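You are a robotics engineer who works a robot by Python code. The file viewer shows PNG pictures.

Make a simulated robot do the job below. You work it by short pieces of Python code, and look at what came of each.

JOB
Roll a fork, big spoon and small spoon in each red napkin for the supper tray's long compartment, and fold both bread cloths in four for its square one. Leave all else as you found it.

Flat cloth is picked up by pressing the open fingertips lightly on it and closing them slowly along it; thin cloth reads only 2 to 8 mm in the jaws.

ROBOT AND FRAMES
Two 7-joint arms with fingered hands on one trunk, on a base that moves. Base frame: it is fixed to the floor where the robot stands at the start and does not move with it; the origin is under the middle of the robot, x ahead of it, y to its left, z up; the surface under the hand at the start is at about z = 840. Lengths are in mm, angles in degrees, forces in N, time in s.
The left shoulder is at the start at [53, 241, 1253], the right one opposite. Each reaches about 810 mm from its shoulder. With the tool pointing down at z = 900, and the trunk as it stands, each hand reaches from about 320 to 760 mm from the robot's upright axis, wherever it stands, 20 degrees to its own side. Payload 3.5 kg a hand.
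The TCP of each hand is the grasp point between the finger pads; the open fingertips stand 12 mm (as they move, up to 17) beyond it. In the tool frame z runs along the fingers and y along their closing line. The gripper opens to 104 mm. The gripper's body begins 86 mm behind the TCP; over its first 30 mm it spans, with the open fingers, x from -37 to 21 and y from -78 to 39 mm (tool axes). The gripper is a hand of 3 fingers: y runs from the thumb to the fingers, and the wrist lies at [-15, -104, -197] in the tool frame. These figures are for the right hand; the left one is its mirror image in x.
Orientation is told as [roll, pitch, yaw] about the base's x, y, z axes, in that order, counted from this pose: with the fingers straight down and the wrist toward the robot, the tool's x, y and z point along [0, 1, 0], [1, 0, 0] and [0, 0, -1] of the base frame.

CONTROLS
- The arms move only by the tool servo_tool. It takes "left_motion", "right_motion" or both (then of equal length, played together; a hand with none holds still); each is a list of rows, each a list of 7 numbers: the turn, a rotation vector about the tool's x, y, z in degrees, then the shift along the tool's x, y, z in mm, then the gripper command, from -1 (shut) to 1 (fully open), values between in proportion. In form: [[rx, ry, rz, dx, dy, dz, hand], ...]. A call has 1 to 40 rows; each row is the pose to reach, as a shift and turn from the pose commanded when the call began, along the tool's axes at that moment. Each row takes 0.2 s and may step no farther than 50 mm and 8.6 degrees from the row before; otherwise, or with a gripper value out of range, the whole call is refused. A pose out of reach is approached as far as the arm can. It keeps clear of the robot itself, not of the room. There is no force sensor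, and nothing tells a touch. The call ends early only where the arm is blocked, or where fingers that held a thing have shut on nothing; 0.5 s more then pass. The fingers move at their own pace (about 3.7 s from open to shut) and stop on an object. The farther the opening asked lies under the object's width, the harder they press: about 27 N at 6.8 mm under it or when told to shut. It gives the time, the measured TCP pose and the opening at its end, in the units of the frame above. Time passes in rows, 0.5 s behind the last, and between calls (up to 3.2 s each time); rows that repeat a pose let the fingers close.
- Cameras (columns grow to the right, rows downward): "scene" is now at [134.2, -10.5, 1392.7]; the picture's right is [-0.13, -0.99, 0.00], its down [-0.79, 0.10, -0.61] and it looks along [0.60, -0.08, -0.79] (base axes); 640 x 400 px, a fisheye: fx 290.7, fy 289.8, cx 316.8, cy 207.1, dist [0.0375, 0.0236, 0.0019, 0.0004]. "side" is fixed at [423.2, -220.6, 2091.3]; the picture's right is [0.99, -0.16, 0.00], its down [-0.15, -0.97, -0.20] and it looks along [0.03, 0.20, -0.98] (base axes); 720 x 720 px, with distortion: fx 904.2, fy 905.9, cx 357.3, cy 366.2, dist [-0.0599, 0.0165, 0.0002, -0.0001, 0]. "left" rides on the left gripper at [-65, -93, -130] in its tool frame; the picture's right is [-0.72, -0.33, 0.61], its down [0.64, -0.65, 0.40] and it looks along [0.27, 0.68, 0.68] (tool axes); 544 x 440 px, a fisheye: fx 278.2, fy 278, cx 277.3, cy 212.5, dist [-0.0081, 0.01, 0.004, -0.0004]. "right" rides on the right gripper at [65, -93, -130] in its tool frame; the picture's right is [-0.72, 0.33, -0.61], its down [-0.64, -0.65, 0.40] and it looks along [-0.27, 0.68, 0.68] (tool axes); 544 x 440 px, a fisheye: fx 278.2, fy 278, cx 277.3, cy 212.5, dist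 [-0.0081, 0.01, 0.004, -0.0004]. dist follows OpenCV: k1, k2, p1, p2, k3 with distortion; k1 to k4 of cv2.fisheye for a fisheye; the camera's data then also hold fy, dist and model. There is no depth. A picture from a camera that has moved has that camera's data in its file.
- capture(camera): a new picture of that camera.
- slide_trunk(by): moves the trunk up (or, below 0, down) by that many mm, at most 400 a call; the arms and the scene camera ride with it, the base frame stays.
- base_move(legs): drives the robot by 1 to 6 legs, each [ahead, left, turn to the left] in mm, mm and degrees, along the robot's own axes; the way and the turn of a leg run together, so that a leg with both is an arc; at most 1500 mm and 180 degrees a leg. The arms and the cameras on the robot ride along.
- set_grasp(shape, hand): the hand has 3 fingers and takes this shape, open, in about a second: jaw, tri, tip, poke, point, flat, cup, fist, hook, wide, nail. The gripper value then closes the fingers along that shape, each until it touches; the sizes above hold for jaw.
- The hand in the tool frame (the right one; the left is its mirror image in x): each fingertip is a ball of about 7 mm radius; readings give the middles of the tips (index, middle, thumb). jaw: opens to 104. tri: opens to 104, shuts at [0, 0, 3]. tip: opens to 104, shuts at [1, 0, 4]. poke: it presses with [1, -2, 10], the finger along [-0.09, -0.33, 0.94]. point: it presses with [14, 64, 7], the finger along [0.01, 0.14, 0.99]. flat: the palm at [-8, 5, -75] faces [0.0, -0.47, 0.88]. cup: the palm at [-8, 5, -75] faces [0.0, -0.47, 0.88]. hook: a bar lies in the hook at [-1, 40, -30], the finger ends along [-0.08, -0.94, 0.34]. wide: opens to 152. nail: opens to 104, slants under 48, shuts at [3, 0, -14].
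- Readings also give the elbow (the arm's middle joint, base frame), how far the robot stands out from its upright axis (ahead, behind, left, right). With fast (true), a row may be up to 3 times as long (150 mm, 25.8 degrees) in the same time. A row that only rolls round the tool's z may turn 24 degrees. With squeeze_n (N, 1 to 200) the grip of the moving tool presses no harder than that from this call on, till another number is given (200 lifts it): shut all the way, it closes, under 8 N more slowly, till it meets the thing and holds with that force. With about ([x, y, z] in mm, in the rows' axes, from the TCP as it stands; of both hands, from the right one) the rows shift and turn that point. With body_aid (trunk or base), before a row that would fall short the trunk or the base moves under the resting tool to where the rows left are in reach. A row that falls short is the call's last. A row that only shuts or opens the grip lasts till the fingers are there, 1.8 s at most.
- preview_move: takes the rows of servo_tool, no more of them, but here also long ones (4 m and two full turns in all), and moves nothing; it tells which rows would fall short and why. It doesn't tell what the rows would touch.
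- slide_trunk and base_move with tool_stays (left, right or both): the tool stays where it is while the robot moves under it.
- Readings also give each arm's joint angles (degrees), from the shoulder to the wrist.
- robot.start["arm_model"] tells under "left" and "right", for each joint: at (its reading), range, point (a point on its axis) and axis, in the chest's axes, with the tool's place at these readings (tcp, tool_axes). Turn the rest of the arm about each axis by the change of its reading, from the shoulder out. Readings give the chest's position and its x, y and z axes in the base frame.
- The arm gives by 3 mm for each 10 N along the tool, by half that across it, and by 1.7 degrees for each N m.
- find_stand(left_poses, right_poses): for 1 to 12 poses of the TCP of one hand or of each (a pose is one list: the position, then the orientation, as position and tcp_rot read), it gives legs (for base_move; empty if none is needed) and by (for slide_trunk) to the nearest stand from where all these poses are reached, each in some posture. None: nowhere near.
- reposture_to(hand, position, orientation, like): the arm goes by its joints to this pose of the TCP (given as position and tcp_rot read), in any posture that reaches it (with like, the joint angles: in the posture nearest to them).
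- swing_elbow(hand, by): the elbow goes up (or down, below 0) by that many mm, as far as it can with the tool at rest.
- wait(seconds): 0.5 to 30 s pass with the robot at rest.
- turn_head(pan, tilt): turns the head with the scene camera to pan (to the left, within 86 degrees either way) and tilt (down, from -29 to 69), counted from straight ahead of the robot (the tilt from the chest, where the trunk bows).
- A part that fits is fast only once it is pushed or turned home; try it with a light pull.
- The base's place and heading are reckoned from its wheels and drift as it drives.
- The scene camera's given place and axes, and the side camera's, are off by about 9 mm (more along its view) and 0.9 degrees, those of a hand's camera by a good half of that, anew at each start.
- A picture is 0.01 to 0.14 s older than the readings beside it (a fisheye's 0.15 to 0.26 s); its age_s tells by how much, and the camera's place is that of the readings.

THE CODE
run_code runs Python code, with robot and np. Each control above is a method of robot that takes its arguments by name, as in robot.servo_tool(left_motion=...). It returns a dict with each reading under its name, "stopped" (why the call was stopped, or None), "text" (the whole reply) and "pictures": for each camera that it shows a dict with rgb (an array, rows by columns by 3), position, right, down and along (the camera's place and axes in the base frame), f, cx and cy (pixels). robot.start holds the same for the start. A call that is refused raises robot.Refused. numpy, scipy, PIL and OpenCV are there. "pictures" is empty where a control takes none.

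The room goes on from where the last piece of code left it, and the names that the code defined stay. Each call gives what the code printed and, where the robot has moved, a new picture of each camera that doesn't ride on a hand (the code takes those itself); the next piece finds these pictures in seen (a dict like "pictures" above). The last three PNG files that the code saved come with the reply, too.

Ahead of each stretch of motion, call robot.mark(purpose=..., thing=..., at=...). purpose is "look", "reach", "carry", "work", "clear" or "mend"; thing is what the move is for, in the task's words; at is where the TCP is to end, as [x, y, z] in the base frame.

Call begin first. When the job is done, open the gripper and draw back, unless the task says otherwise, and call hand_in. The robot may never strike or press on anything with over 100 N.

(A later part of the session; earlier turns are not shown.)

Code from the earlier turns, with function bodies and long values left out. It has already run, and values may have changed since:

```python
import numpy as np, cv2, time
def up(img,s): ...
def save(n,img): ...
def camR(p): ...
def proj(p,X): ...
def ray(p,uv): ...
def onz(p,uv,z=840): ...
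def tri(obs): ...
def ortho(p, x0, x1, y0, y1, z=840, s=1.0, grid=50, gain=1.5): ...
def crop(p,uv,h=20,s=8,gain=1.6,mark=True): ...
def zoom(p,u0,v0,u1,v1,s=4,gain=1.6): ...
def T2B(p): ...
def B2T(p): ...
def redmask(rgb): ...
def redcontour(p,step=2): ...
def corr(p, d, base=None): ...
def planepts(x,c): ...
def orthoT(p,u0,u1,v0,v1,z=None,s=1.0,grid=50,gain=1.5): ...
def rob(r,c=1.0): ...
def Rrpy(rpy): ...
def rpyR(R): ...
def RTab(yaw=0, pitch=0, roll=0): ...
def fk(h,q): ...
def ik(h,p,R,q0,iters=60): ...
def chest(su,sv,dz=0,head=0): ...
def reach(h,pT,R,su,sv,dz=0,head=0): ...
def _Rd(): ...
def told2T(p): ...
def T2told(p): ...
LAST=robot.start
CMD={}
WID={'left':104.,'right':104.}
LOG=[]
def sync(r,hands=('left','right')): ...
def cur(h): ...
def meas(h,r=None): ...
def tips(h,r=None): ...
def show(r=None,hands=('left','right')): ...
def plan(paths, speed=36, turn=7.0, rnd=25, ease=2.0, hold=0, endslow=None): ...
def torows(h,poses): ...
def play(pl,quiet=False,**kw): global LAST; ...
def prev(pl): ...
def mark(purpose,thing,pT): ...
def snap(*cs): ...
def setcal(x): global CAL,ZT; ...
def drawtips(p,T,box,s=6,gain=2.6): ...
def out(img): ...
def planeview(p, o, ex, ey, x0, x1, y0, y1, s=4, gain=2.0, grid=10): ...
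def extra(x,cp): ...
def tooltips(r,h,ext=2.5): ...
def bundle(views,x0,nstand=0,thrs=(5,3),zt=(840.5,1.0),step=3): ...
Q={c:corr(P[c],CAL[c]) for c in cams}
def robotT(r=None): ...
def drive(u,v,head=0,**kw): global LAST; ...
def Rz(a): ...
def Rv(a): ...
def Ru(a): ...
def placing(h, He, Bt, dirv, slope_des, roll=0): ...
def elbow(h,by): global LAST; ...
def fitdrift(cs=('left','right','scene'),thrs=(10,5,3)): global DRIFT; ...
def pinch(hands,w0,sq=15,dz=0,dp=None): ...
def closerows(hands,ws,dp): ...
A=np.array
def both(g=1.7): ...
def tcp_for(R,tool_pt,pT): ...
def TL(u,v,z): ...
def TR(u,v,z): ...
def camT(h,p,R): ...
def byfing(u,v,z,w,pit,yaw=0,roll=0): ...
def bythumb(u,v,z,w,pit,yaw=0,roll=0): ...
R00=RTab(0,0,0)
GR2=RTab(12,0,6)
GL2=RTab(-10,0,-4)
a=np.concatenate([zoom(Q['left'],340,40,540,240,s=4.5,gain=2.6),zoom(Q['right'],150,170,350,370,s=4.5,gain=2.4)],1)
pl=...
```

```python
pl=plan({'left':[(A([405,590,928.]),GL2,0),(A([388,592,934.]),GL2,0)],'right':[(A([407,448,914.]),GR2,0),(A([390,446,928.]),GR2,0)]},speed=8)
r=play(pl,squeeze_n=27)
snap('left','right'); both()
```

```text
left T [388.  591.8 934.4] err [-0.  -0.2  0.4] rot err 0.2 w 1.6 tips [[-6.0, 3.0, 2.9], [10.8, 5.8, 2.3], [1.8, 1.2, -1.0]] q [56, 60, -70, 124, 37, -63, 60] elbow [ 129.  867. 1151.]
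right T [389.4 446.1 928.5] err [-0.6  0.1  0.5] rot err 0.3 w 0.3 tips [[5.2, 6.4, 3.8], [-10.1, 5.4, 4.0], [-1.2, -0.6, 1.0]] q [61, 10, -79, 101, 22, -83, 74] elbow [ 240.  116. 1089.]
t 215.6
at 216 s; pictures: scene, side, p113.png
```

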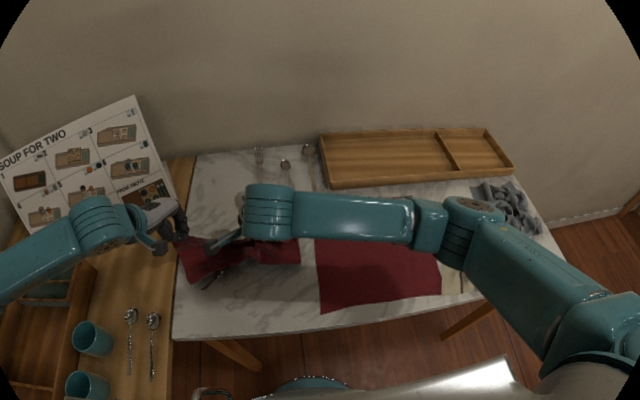

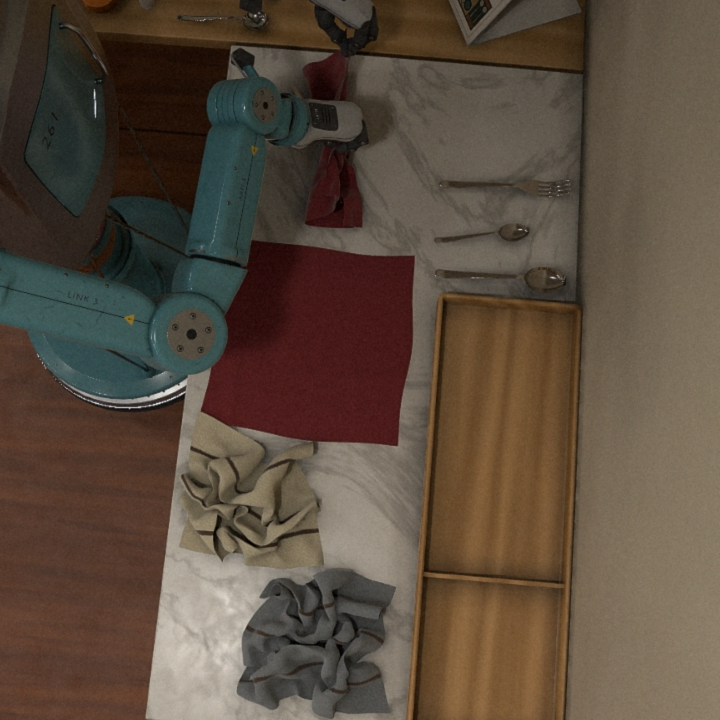

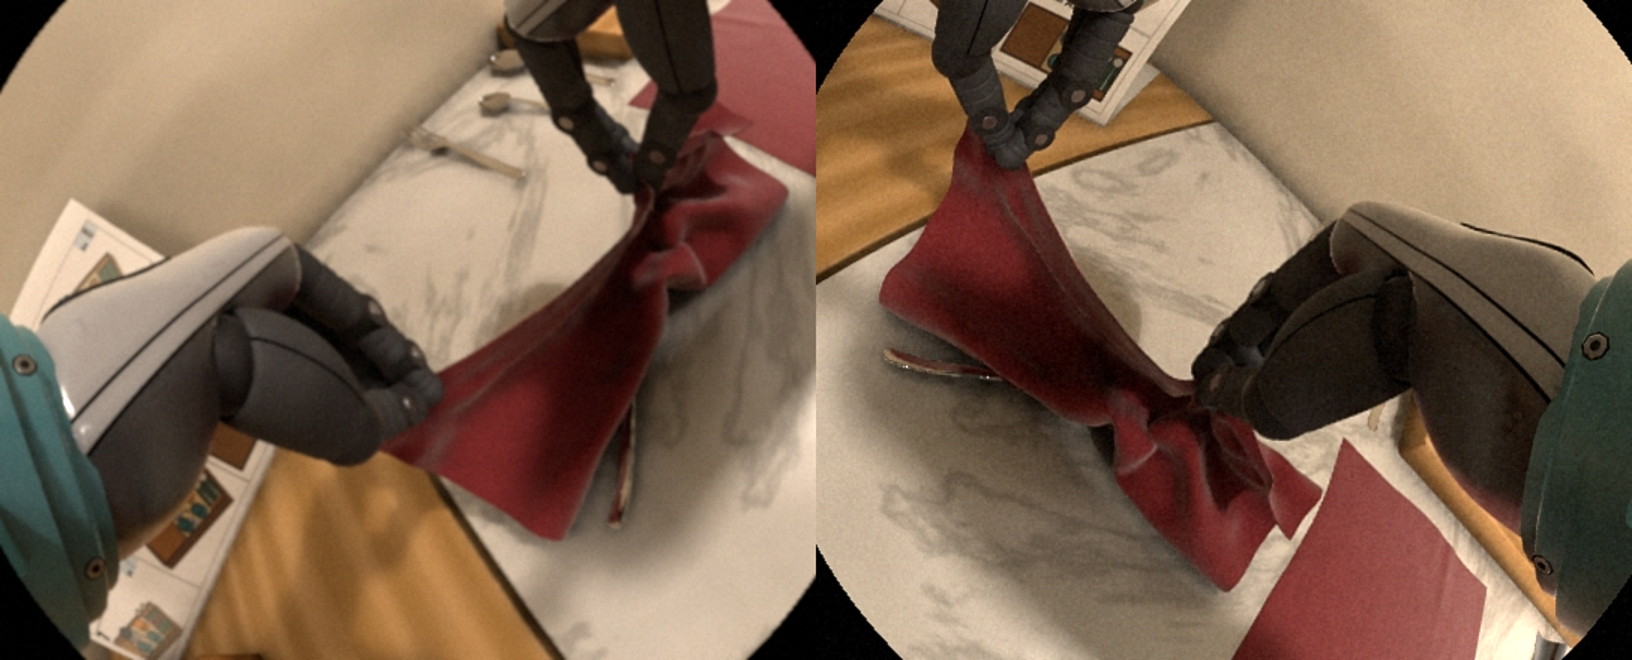

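```python
pl=plan({'left':[(A([350,592,938.]),GL2,0),(A([315,592,925.]),GL2,0),(A([288,592,900.]),GL2,0)],'right':[(A([355,443,936.]),GR2,0),(A([322,441,925.]),GR2,0),(A([295,440,900.]),GR2,0)]},speed=12)
prev(pl)
r=play(pl,squeeze_n=27)
snap('left','right'); both()
```

```text
12 rows: every row is in reach
left fingertips at the last pose, as now bent (base frame): [[430.0, 498.0, 899.0], [440.0, 512.0, 897.0], [432.0, 506.0, 901.0]]
right fingertips at the last pose, as now bent (base frame): [[404.0, 361.0, 897.0], [403.0, 346.0, 896.0], [397.0, 355.0, 899.0]]
left T [288.  591.9 900. ] err [-0.  -0.1  0. ] rot err 0.2 w 1.6 tips [[-6.0, 3.0, 2.9], [10.8, 5.8, 2.3], [1.8, 1.2, -1.0]] q [44, 69, -76, 139, 18, -64, 73] elbow [  80.  889. 1151.]
right T [294.1 440.3 900.4] err [-0.9  0.3  0.4] rot err 0.2 w 0.3 tips [[5.2, 6.8, 3.8], [-10.1, 5.4, 4.0], [-1.2, -0.6, 1.0]] q [54, 11, -86, 115, 12, -93, 84] elbow [ 214.  107. 1053.]
t 219.0
at 219 s; pictures: scene, side, p114.png
```

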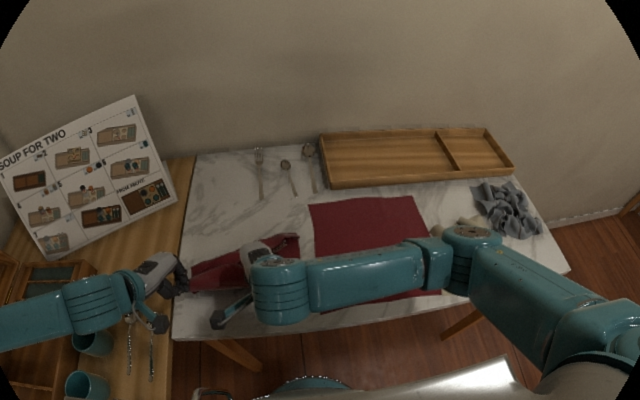

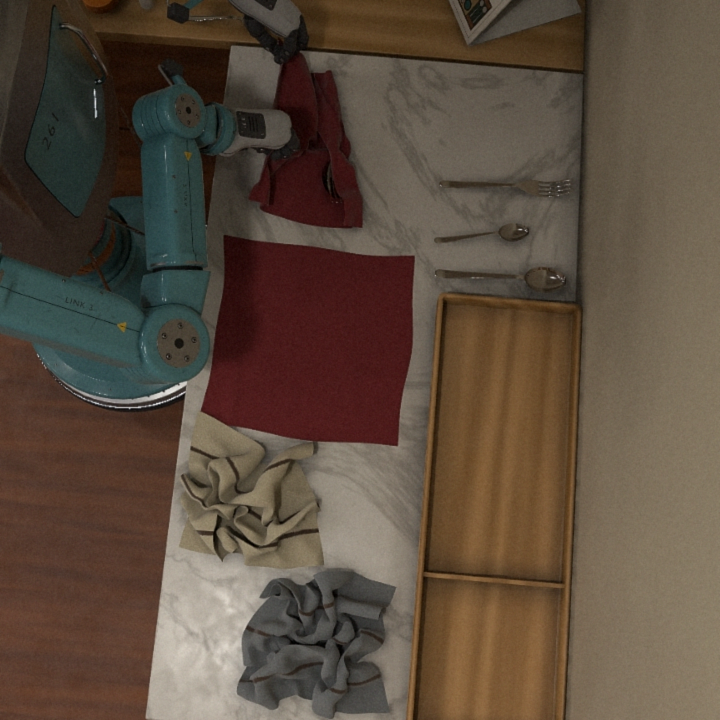

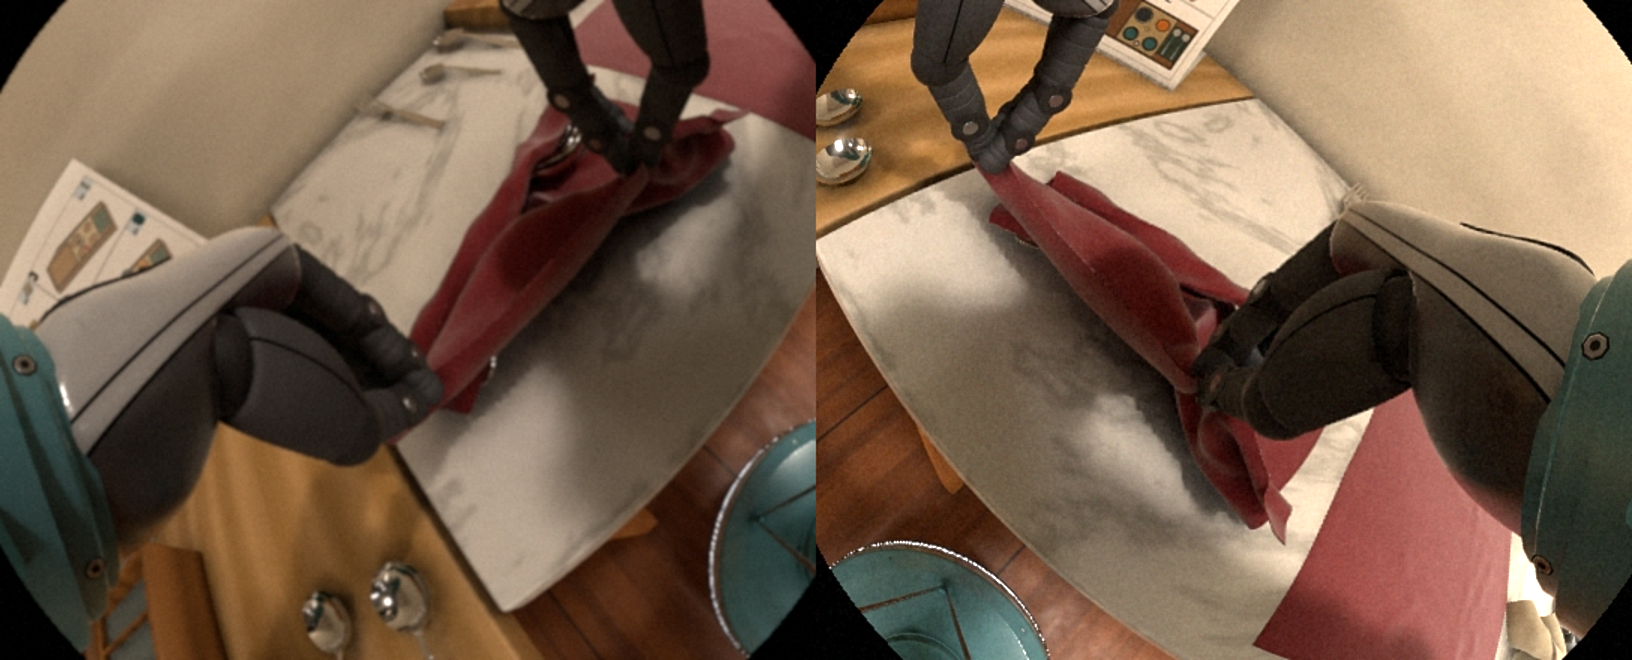

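```python
snap('side','scene','left','right')
out(orthoT(Q['side'],230,460,320,660,z=846,s=4.5,grid=20,gain=2.2))
out(np.concatenate([zoom(Q['left'],270,50,510,290,s=3.8,gain=2.8),zoom(Q['right'],100,100,340,340,s=3.8,gain=2.4)],1))
```

```text
at 223 s; pictures: p115.png, p116.png
```

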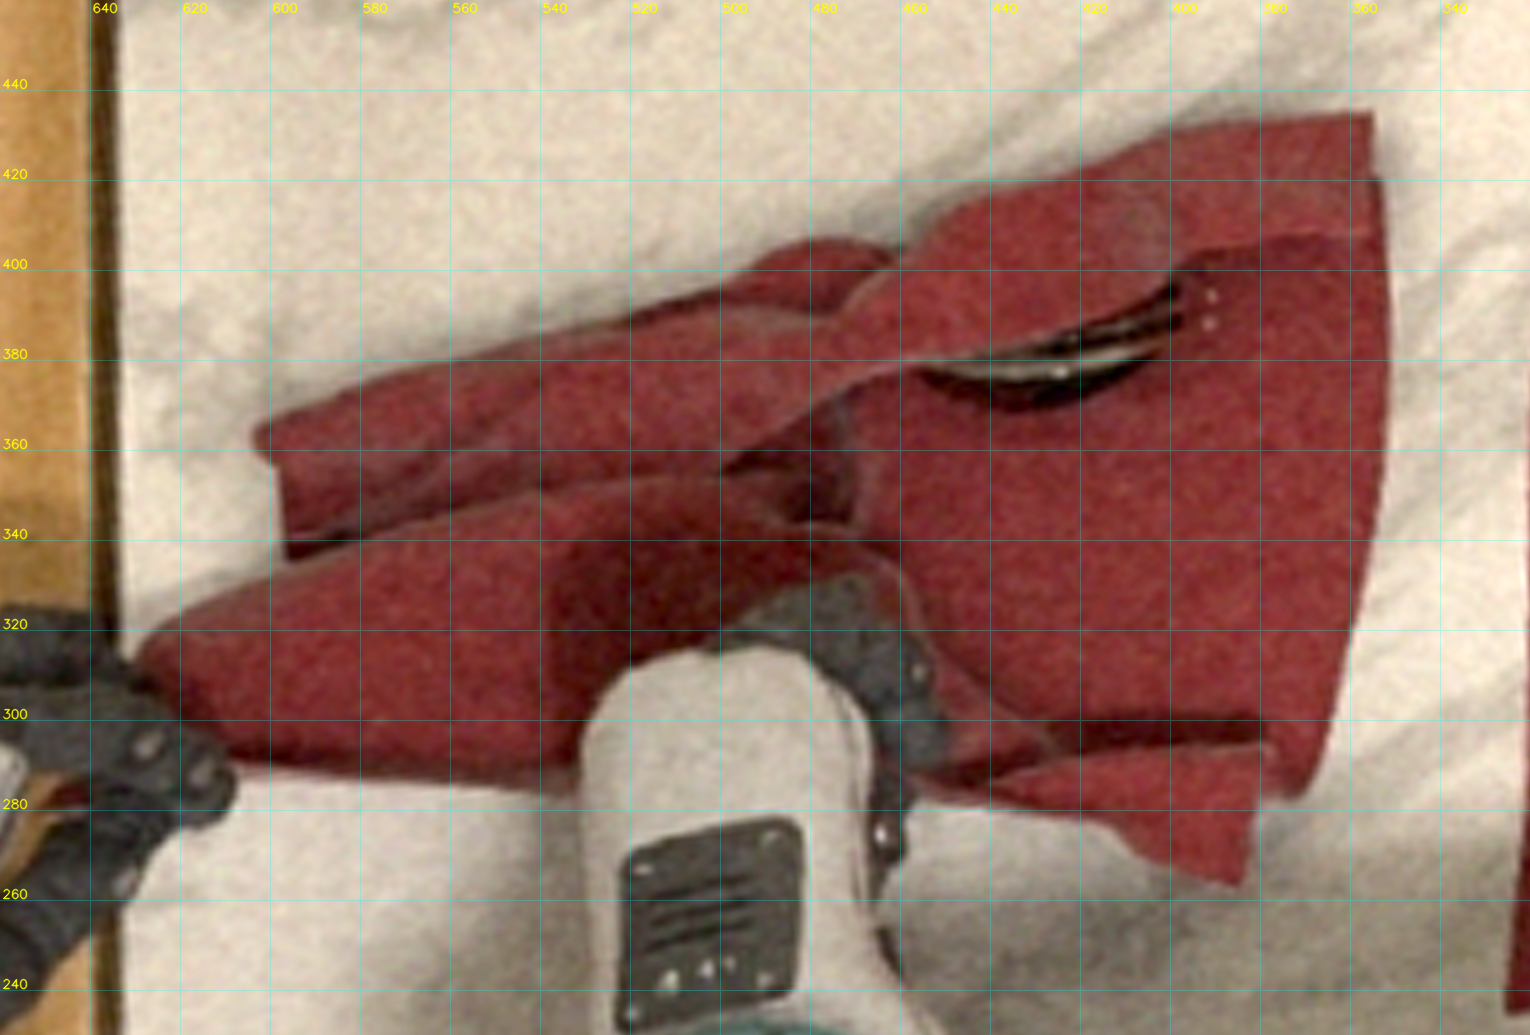

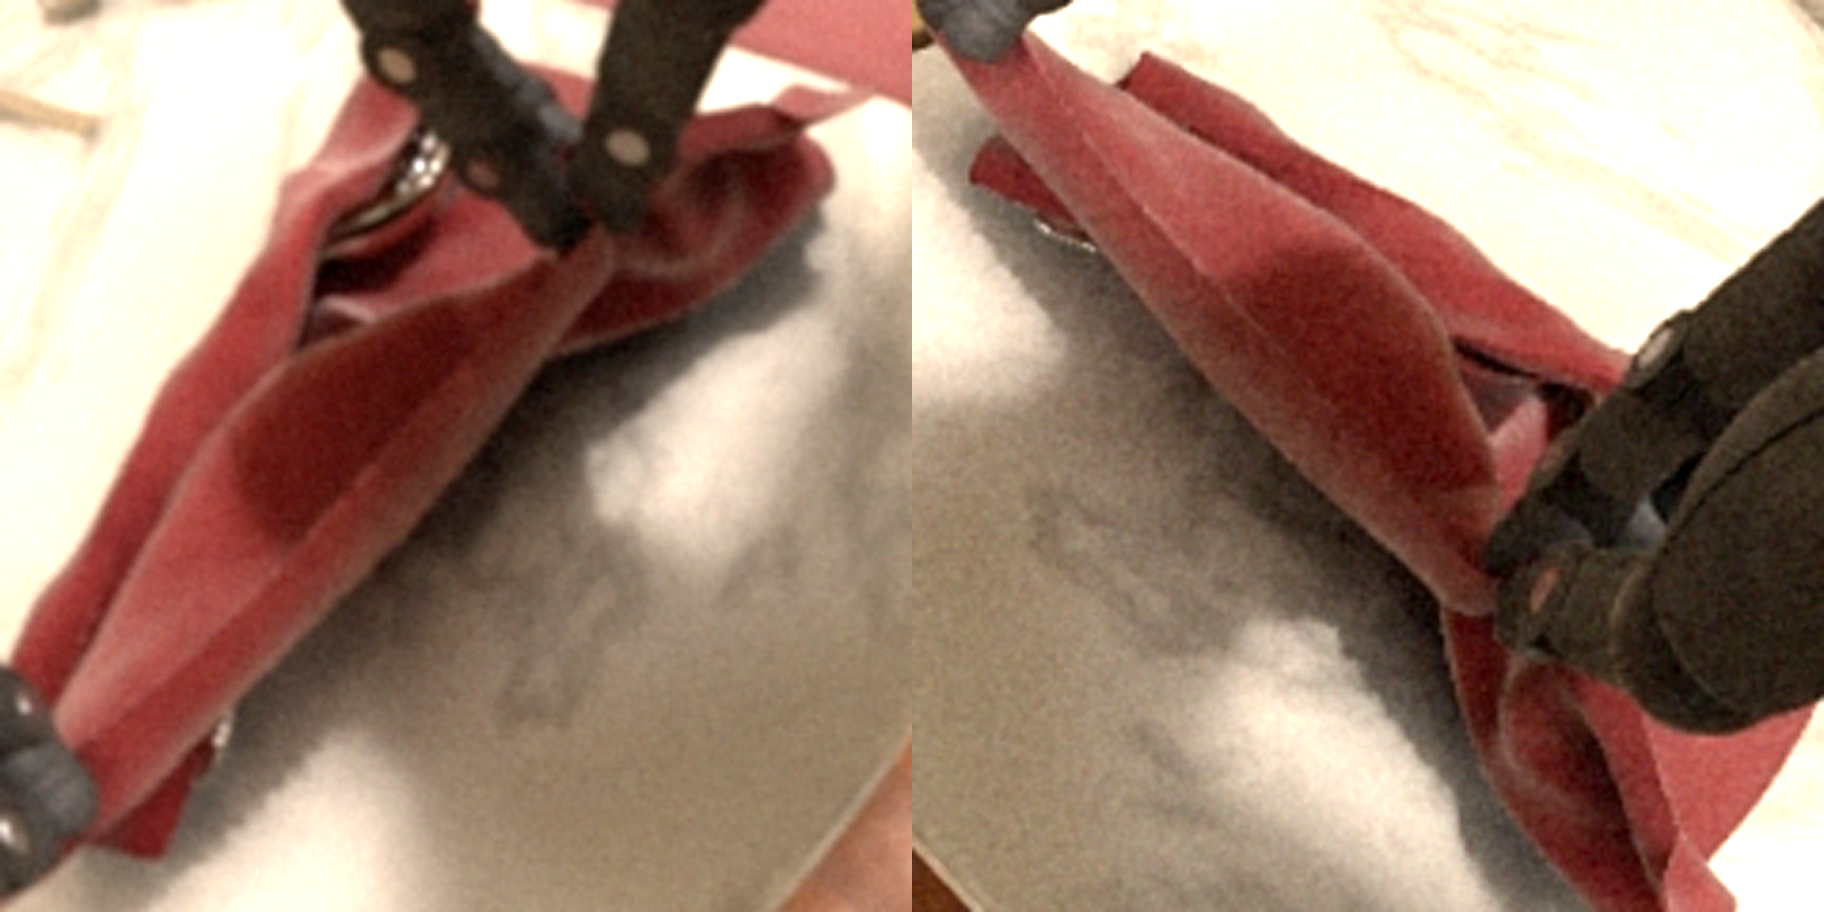

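```python
pl=plan({'left':[(A([258,592,886.]),GL2,0),(A([230,592,868.]),GL2,0)],'right':[(A([272,438,884.]),GR2,0),(A([252,436,866.]),GR2,0)]},speed=11)
prev(pl)
r=play(pl,squeeze_n=27)
snap('left','right','side'); both()
out(orthoT(Q['side'],200,460,320,660,z=846,s=4,grid=20,gain=2.2))
```

```text
9 rows: every row is in reach
left fingertips at the last pose, as now bent (base frame): [[374.0, 512.0, 867.0], [384.0, 527.0, 865.0], [375.0, 521.0, 869.0]]
right fingertips at the last pose, as now bent (base frame): [[363.0, 368.0, 863.0], [361.0, 353.0, 862.0], [354.0, 362.0, 865.0]]
left T [229.9 591.5 868.6] err [-0.1 -0.5  0.6] rot err 0.2 w 0.3 tips [[-7.4, 1.7, 1.8], [10.8, 7.0, 2.8], [2.1, 1.5, 0.0]] q [33, 71, -80, 143, 1, -63, 81] elbow [  51.  894. 1143.]
right T [251.7 436.6 865.6] err [-0.3  0.6 -0.4] rot err 0.2 w 0.3 tips [[5.2, 6.8, 3.8], [-10.1, 5.4, 4.0], [-1.2, -0.6, 1.0]] q [49, 12, -93, 117, 5, -93, 88] elbow [ 193.  104. 1033.]
t 227.9
at 228 s; pictures: scene, side, p117.png, p118.png
```

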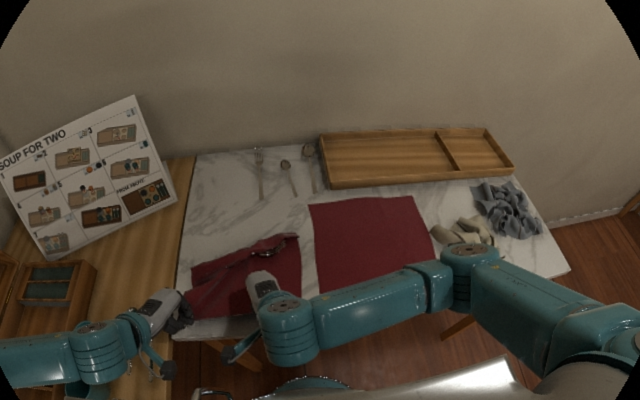

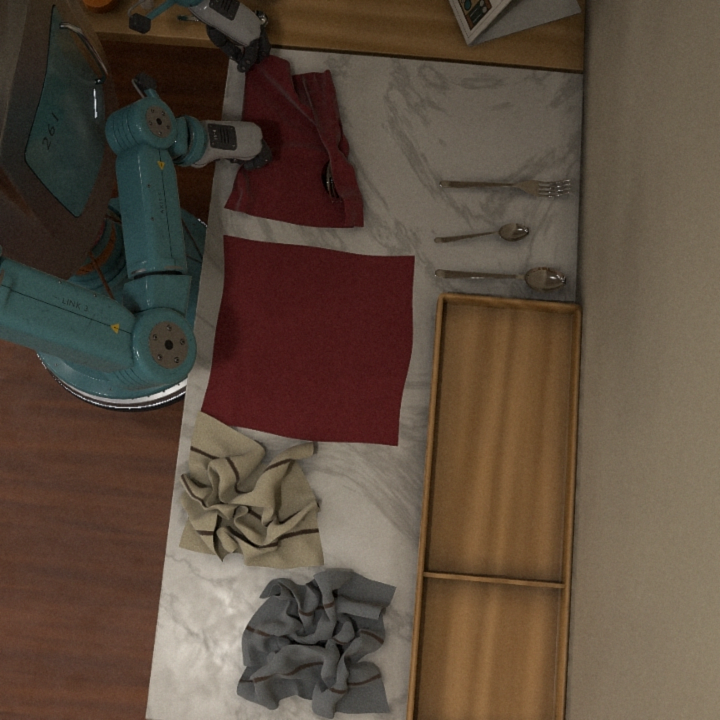

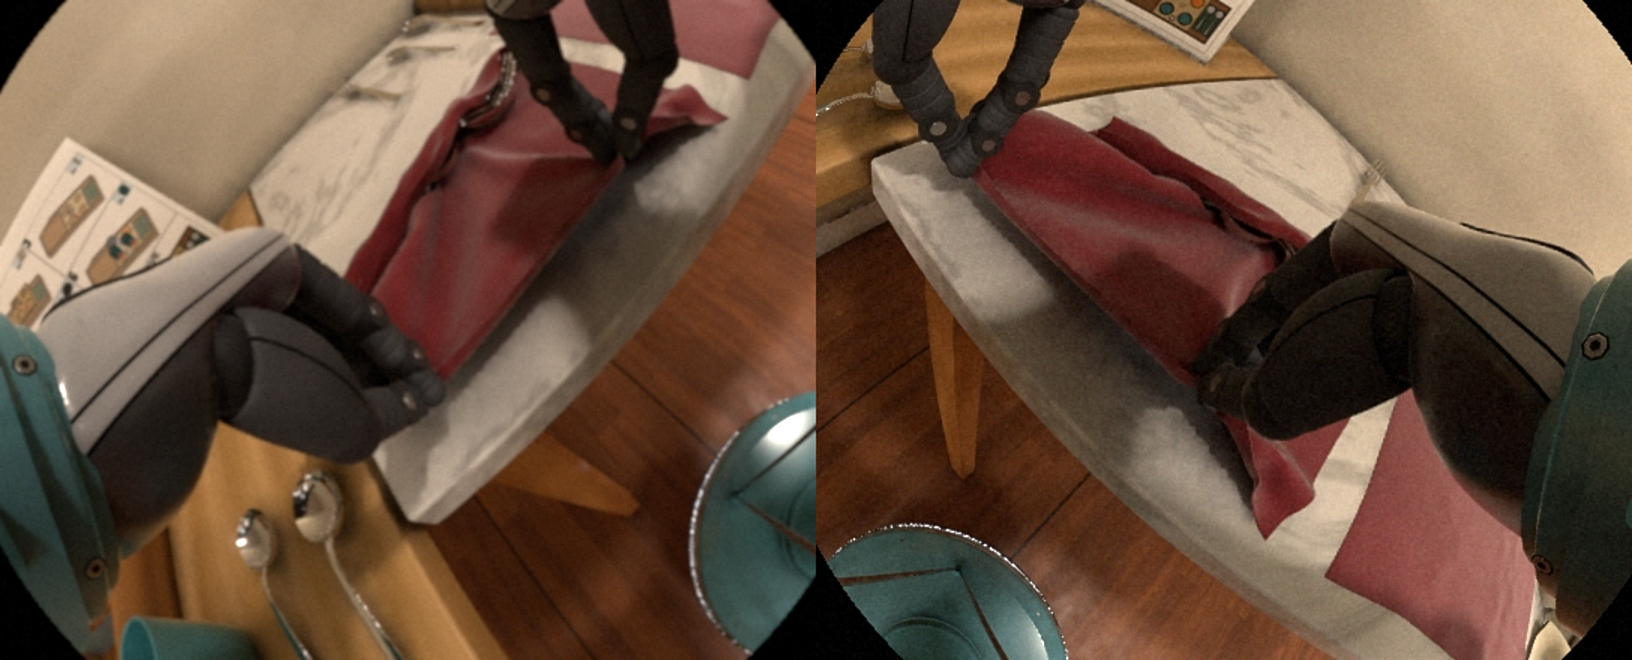

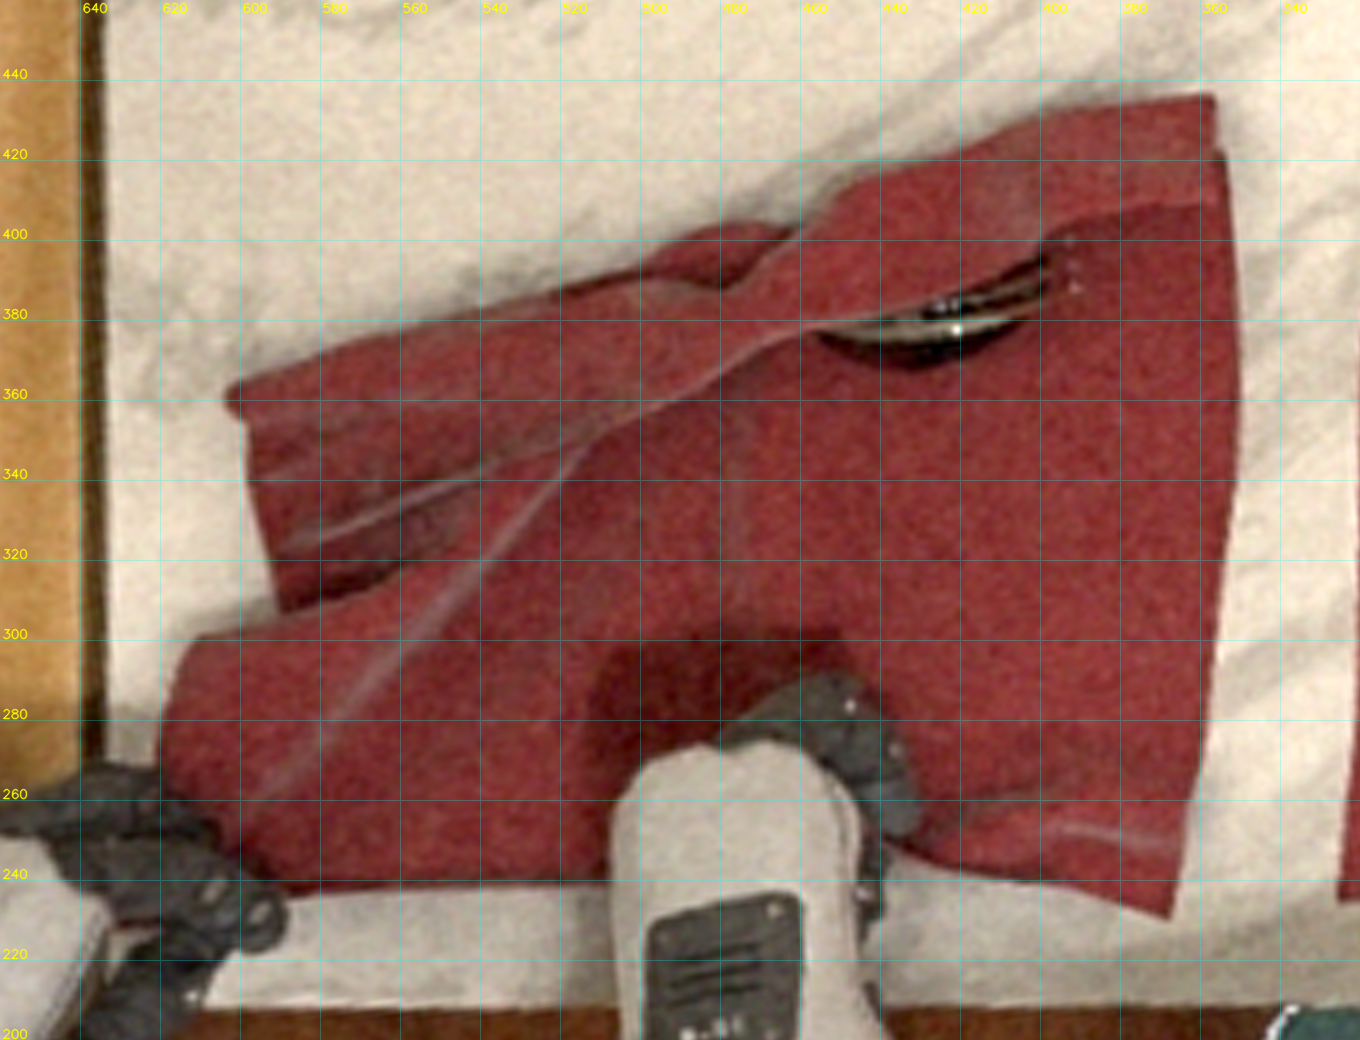

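```python
mark('mend','red napkin',(425,378,905))
r=play({'left':[(A([228,592,860.]),GL2,0),(A([228,592,857.]),GL2,0),(A([226,592,857.]),GL2,15),(A([224,592,862.]),GL2,22)],
        'right':[(A([248,436,859.]),GR2,0),(A([246,436,857.]),GR2,0),(A([244,436,857.]),GR2,15),(A([242,436,862.]),GR2,22)]},squeeze_n=27)
pl=plan({'left':[(A([226,592,886.]),GL2,26),(A([290,590,908.]),RTab(-5,0,-2),32),(A([365,585,908.]),R00,36)],'right':[(A([245,434,886.]),GR2,26),(A([330,405,912.]),RTab(6,0,3),32),(A([430,378,908.]),R00,36)]},speed=28)
r=play(pl)
snap('left','right','side','scene'); both()
out(np.concatenate([orthoT(Q['left'],290,470,320,620,z=846,s=3.2,grid=20,gain=2.4),orthoT(Q['right'],290,470,320,620,z=846,s=3.2,grid=20,gain=2.2)],1))
out(np.concatenate([orthoT(Q['side'],200,470,320,640,z=846,s=3,grid=20,gain=2.),orthoT(Q['scene'],200,470,320,640,z=846,s=3,grid=20,gain=2.2)],1))
```

```text
left T [225.9 591.9 857.4] err [ 1.9 -0.1 -4.6] rot err 0.2 w 11.8 tips [[-7.2, 12.8, 4.1], [11.3, 13.3, 3.8], [-0.8, -12.6, 3.3]] q [31, 70, -81, 142, -1, -63, 82] elbow [  49.  893. 1139.]
right T [247.2 436.3 858.6] err [ 5.2  0.3 -3.4] rot err 0.2 w 13.3 tips [[5.9, 12.5, 4.2], [-11.4, 14.0, 4.2], [0.3, -12.7, 1.8]] q [48, 12, -94, 117, 4, -93, 89] elbow [ 189.  103. 1030.]
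t 229.1
left T [226.4 591.9 863.9] err [-138.6    6.9  -44.1] rot err 10.6 w 20.8 tips [[-5.4, 18.2, 4.1], [10.7, 19.8, 3.1], [0.5, -18.9, 2.7]] q [32, 71, -80, 143, 0, -63, 81] elbow [  49.  894. 1141.]
right T [247.4 436.3 858.7] err [-182.6   58.3  -49.3] rot err 13.3 w 22.3 tips [[6.4, 18.0, 4.2], [-11.3, 18.6, 4.6], [0.0, -19.2, 2.8]] q [48, 12, -94, 117, 4, -93, 89] elbow [ 190.  104. 1030.]
t 229.8
at 230 s; pictures: scene, side, p119.png, p120.png, p121.png
```

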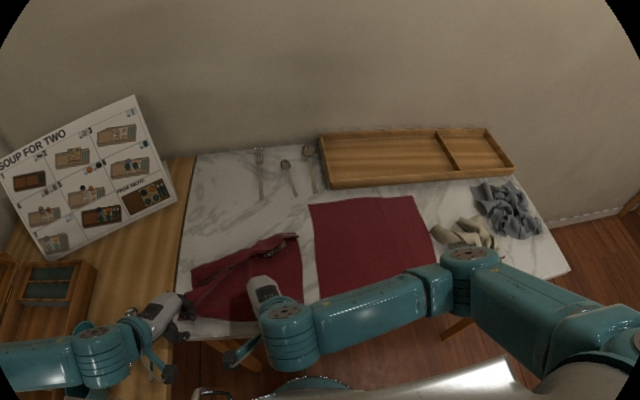

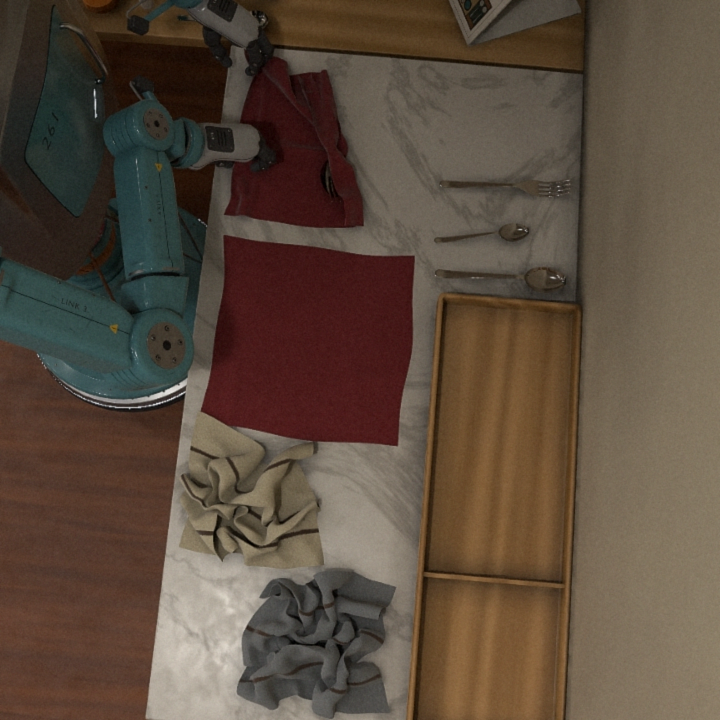

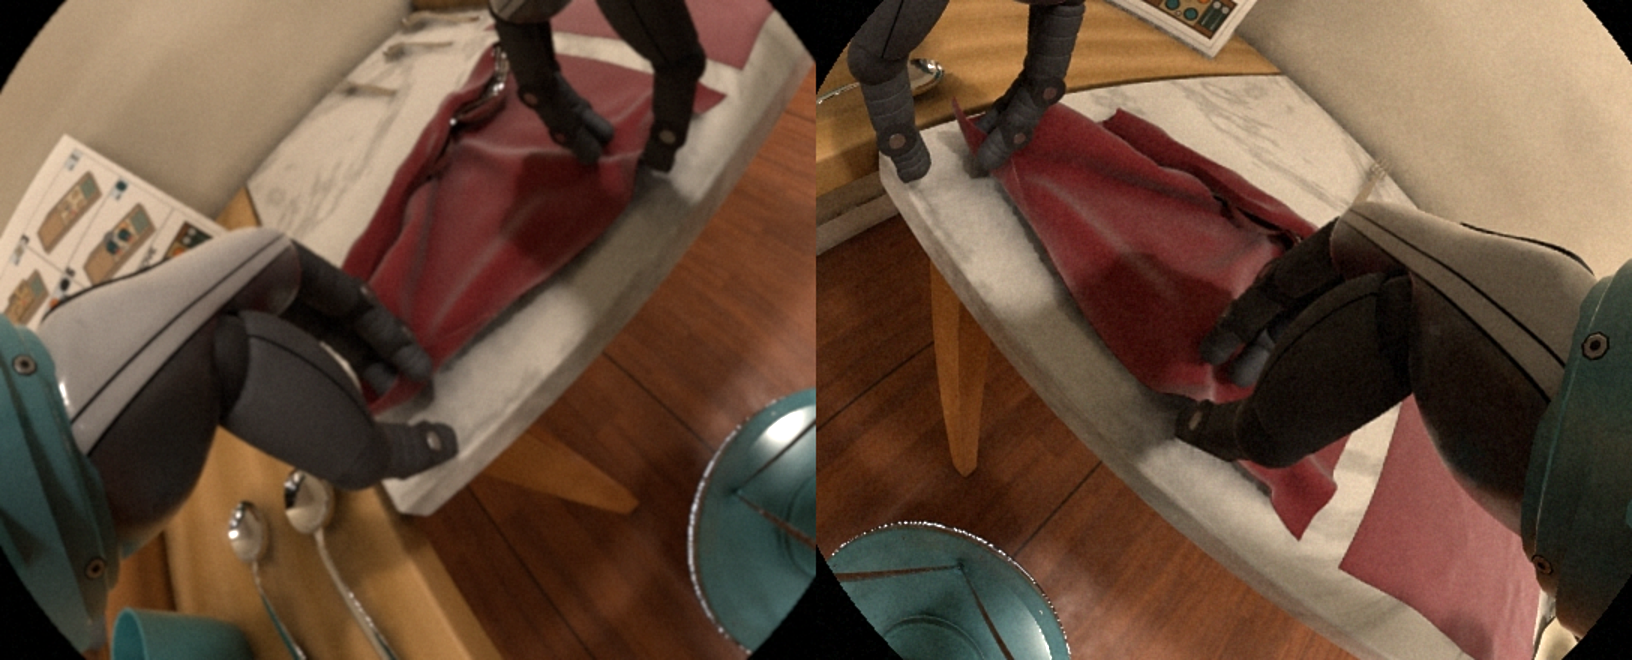

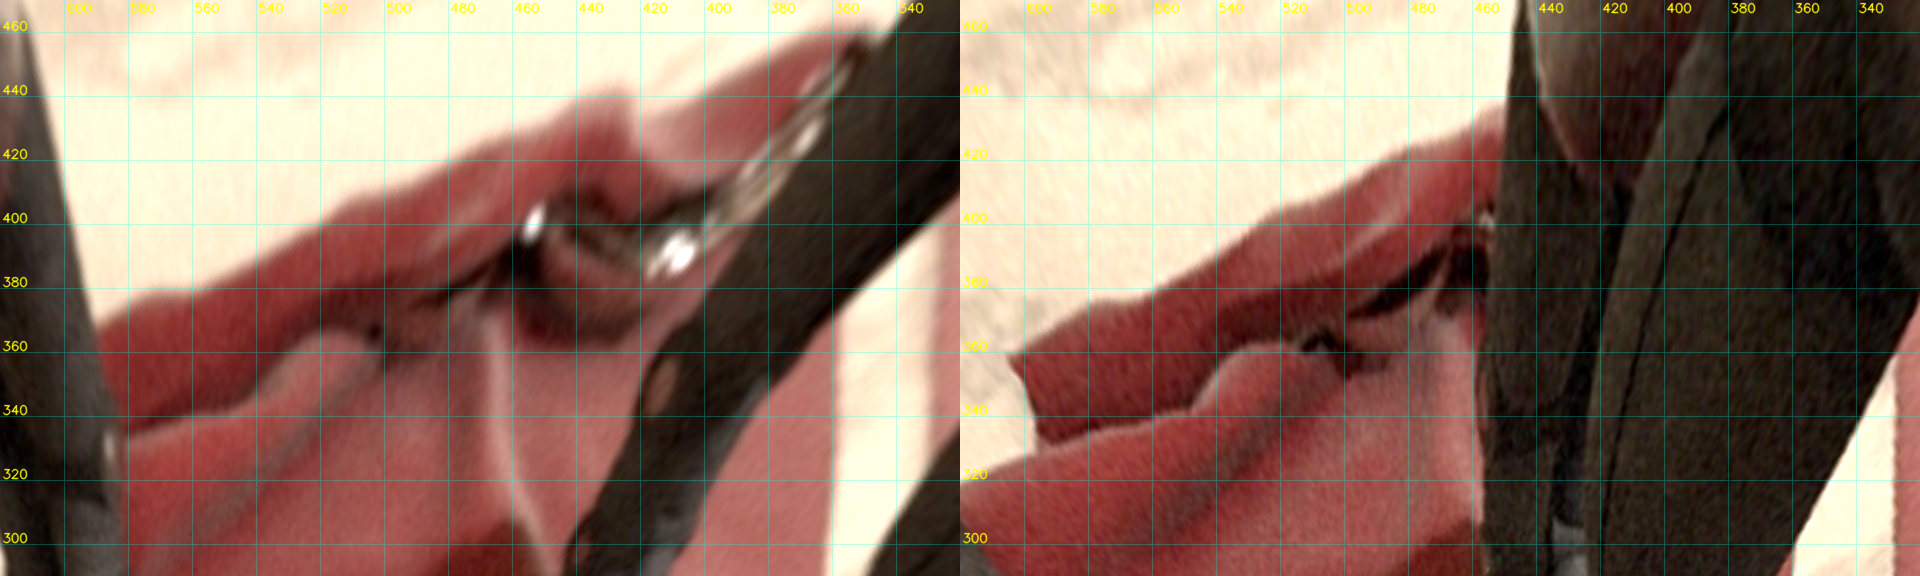

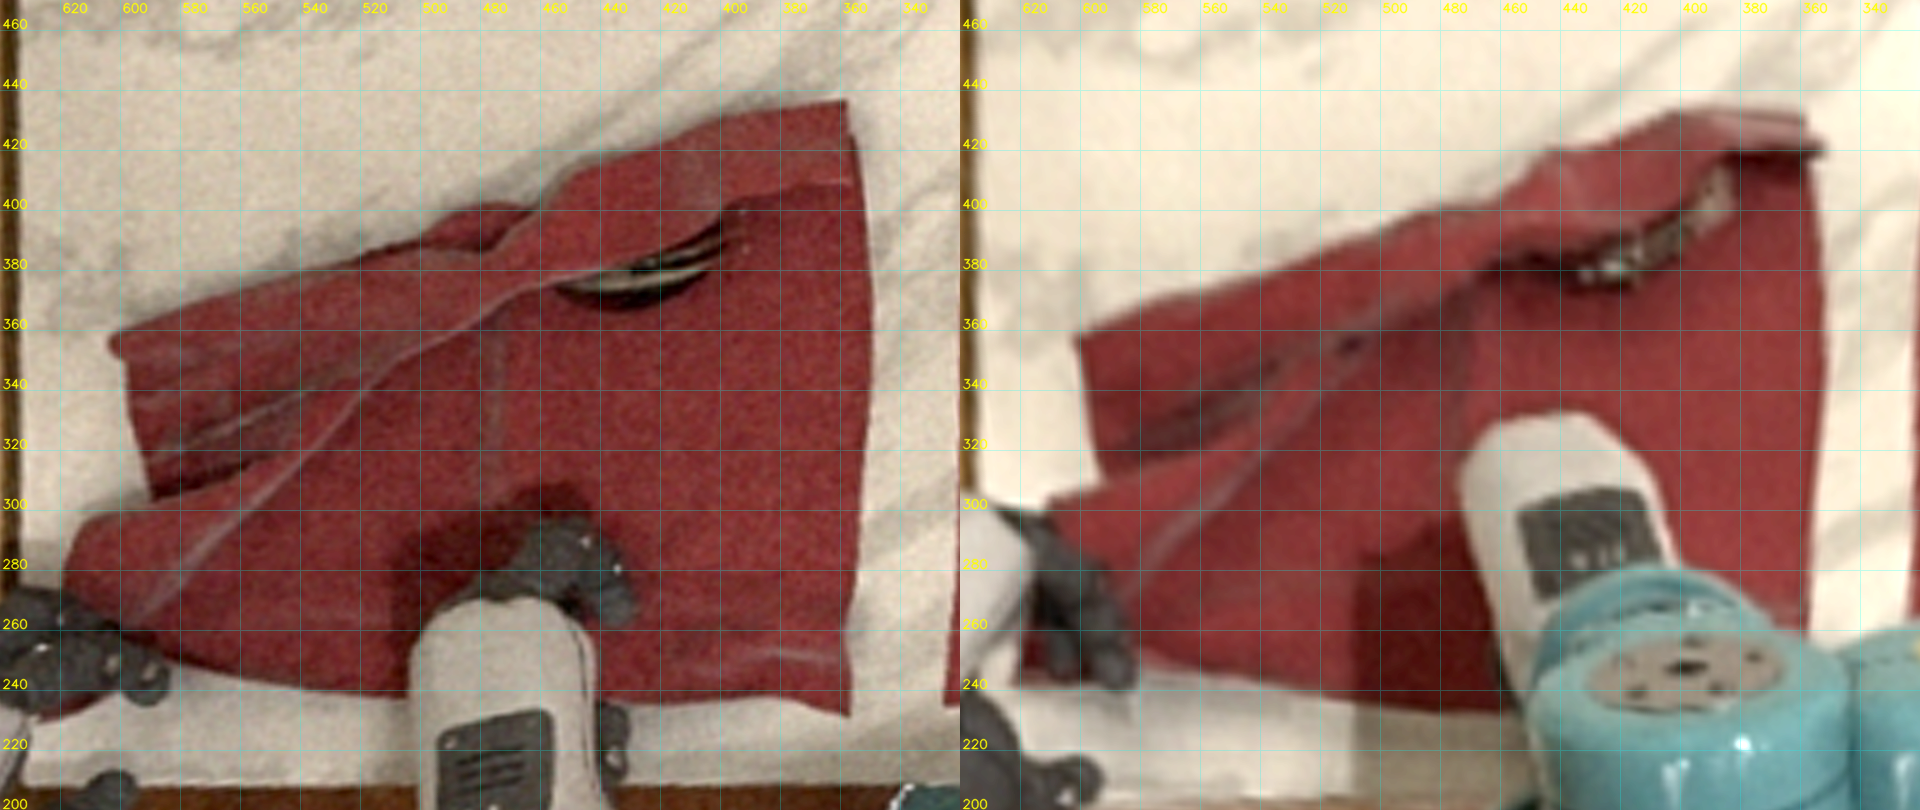

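```python
class Short(Exception): pass
def play(pl,quiet=False,**kw):
    global LAST
    n=len(next(iter(pl.values()))); nc=int(np.ceil(n/40)); m=int(np.ceil(n/nc))
    for a in range(0,n,m):
        args={h+'_motion':torows(h,ps[a:a+m]) for h,ps in pl.items()}
        r=robot.servo_tool(**args,**kw); LAST=r; LOG.append(r)
        for h,ps in pl.items():
            p,R,w=ps[a:a+m][-1]; CMD[h]=(T2told(p),_Rd().T@R); WID[h]=w
        short=[l for l in r['text'].split('\n') if 'out of reach' in l or 'short by' in l]
        if r['stopped'] or short:
            show(r,tuple(pl)); print('STOPPED',r['stopped'],short); sync(r,tuple(pl)); raise Short()
    if not quiet: show(r,tuple(pl))
    return r
sync(LAST); WID['left']=22; WID['right']=22
print(cur('left')[0],cur('right')[0])
pl=plan({'left':[(A([232,592,888.]),GL2,26),(A([290,590,908.]),RTab(-5,0,-2),32),(A([365,585,908.]),R00,36)],'right':[(A([256,434,886.]),GR2,26),(A([330,405,912.]),RTab(6,0,3),32),(A([430,378,908.]),R00,36)]},speed=28)
prev(pl)
r=play(pl)
snap('left','right','side','scene'); both()
out(np.concatenate([orthoT(Q['left'],290,470,320,620,z=846,s=3.2,grid=20,gain=2.4),orthoT(Q['right'],290,470,320,620,z=846,s=3.2,grid=20,gain=2.2)],1))
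out(np.concatenate([orthoT(Q['side'],200,470,320,640,z=846,s=3,grid=20,gain=2.),orthoT(Q['scene'],200,470,320,640,z=846,s=3,grid=20,gain=2.2)],1))
```

```text
[226.44795838 591.8600899  863.9       ] [247.36569468 436.26902875 858.7       ]
10 rows: left hand would fall short: row 2, 3 (row 2: joint 4 at its end (1 is at the shoulder); short by 14.0 mm and 0.0 degrees; another posture of the arm reaches the last pose; with body_aid the robot looks for a place from which the rows are in reach)
left fingertips at the last pose, as now bent (base frame): [[518.0, 468.0, 905.0], [524.0, 484.0, 905.0], [484.0, 483.0, 906.0]]
right fingertips at the last pose, as now bent (base frame): [[532.0, 263.0, 903.0], [528.0, 246.0, 903.0], [494.0, 266.0, 904.0]]
left T [229.2 592.3 870.8] err [-135.8    7.3  -37.2] rot err 10.6 w 23.9 tips [[-6.5, 20.3, 5.0], [10.7, 19.8, 3.1], [-0.1, -19.9, 3.0]] q [33, 71, -80, 144, 1, -64, 81] elbow [  50.  895. 1145.]
right T [257.9 432.3 880.1] err [-172.1   54.3  -27.9] rot err 13.3 w 25.4 tips [[5.2, 18.6, 3.4], [-11.4, 19.7, 3.5], [0.0, -21.2, 2.7]] q [50, 12, -91, 119, 7, -94, 87] elbow [ 197.  100. 1037.]
t 230.7
STOPPED None ['left hand out of reach, approached as far as the arm can: row 2 (row 2: joint 4 at its end (1 is at the shoulder); short by 14.0 mm and 0.0 degrees)']
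Traceback (most recent call last):
  File "code106", line 19, in <module>
    r=play(pl)
  File "code106", line 12, in play
    show(r,tuple(pl)); print('STOPPED',r['stopped'],short); sync(r,tuple(pl)); raise Short()
                                                                               ^^^^^^^^^^^^^
Short
at 231 s; pictures: scene, side
```

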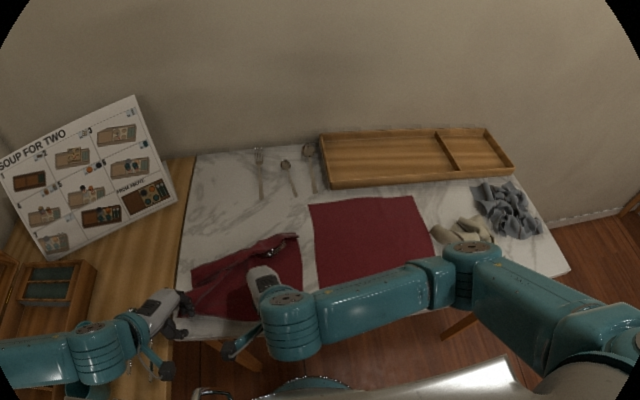

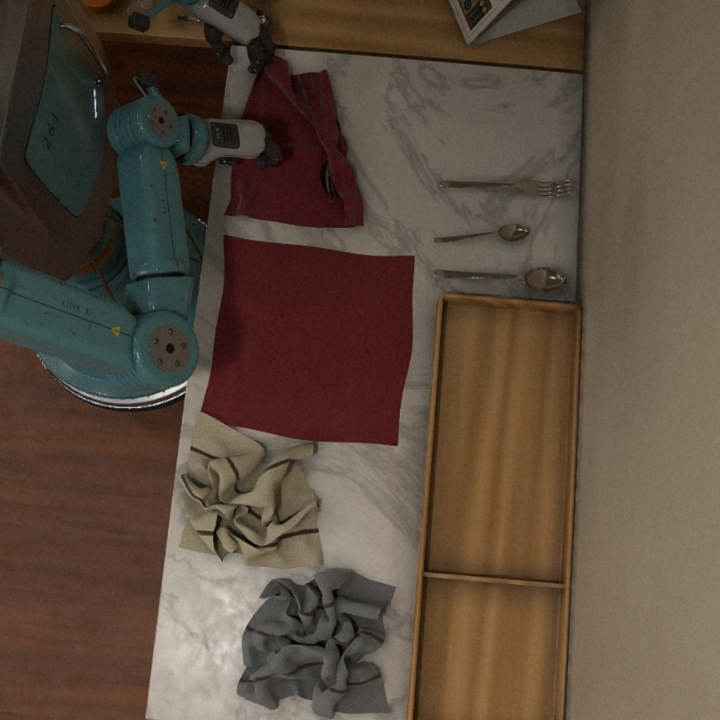

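```python
import io,contextlib
def ok(pl):
    buf=io.StringIO()
    with contextlib.redirect_stdout(buf): res=prev(pl)
    t=res['text'].split('\n')[0]
    good='every row is in reach' in t
    print(len(next(iter(pl.values()))),'rows:',t[:300]); return good
def go(pl,**kw):
    if not ok(pl): raise Short()
    return play(pl,**kw)
WID['left']=25; WID['right']=25
snap('left','right'); out(np.concatenate([zoom(Q['left'],190,160,400,370,s=4,gain=2.4),zoom(Q['right'],20,30,230,240,s=4,gain=2.0)],1))
pl=plan({'left':[(A([243,596,890.]),RTab(-4,0,-2),28),(A([295,592,910.]),RTab(-2,0,-1),32),(A([365,585,908.]),R00,36)],'right':[(A([275,428,896.]),GR2,28),(A([340,402,912.]),RTab(6,0,3),32),(A([430,378,908.]),R00,36)]},speed=28)
ok(pl)
```

```text
9 rows: left hand would fall short: row 1, 2 (row 1: joint 4 at its end (1 is at the shoulder); short by 5.0 mm and 1.0 degrees; another posture of the arm reaches the last pose; with body_aid the robot looks for a place from which the rows are in reach)
at 231 s; pictures: scene, side, p122.png
```

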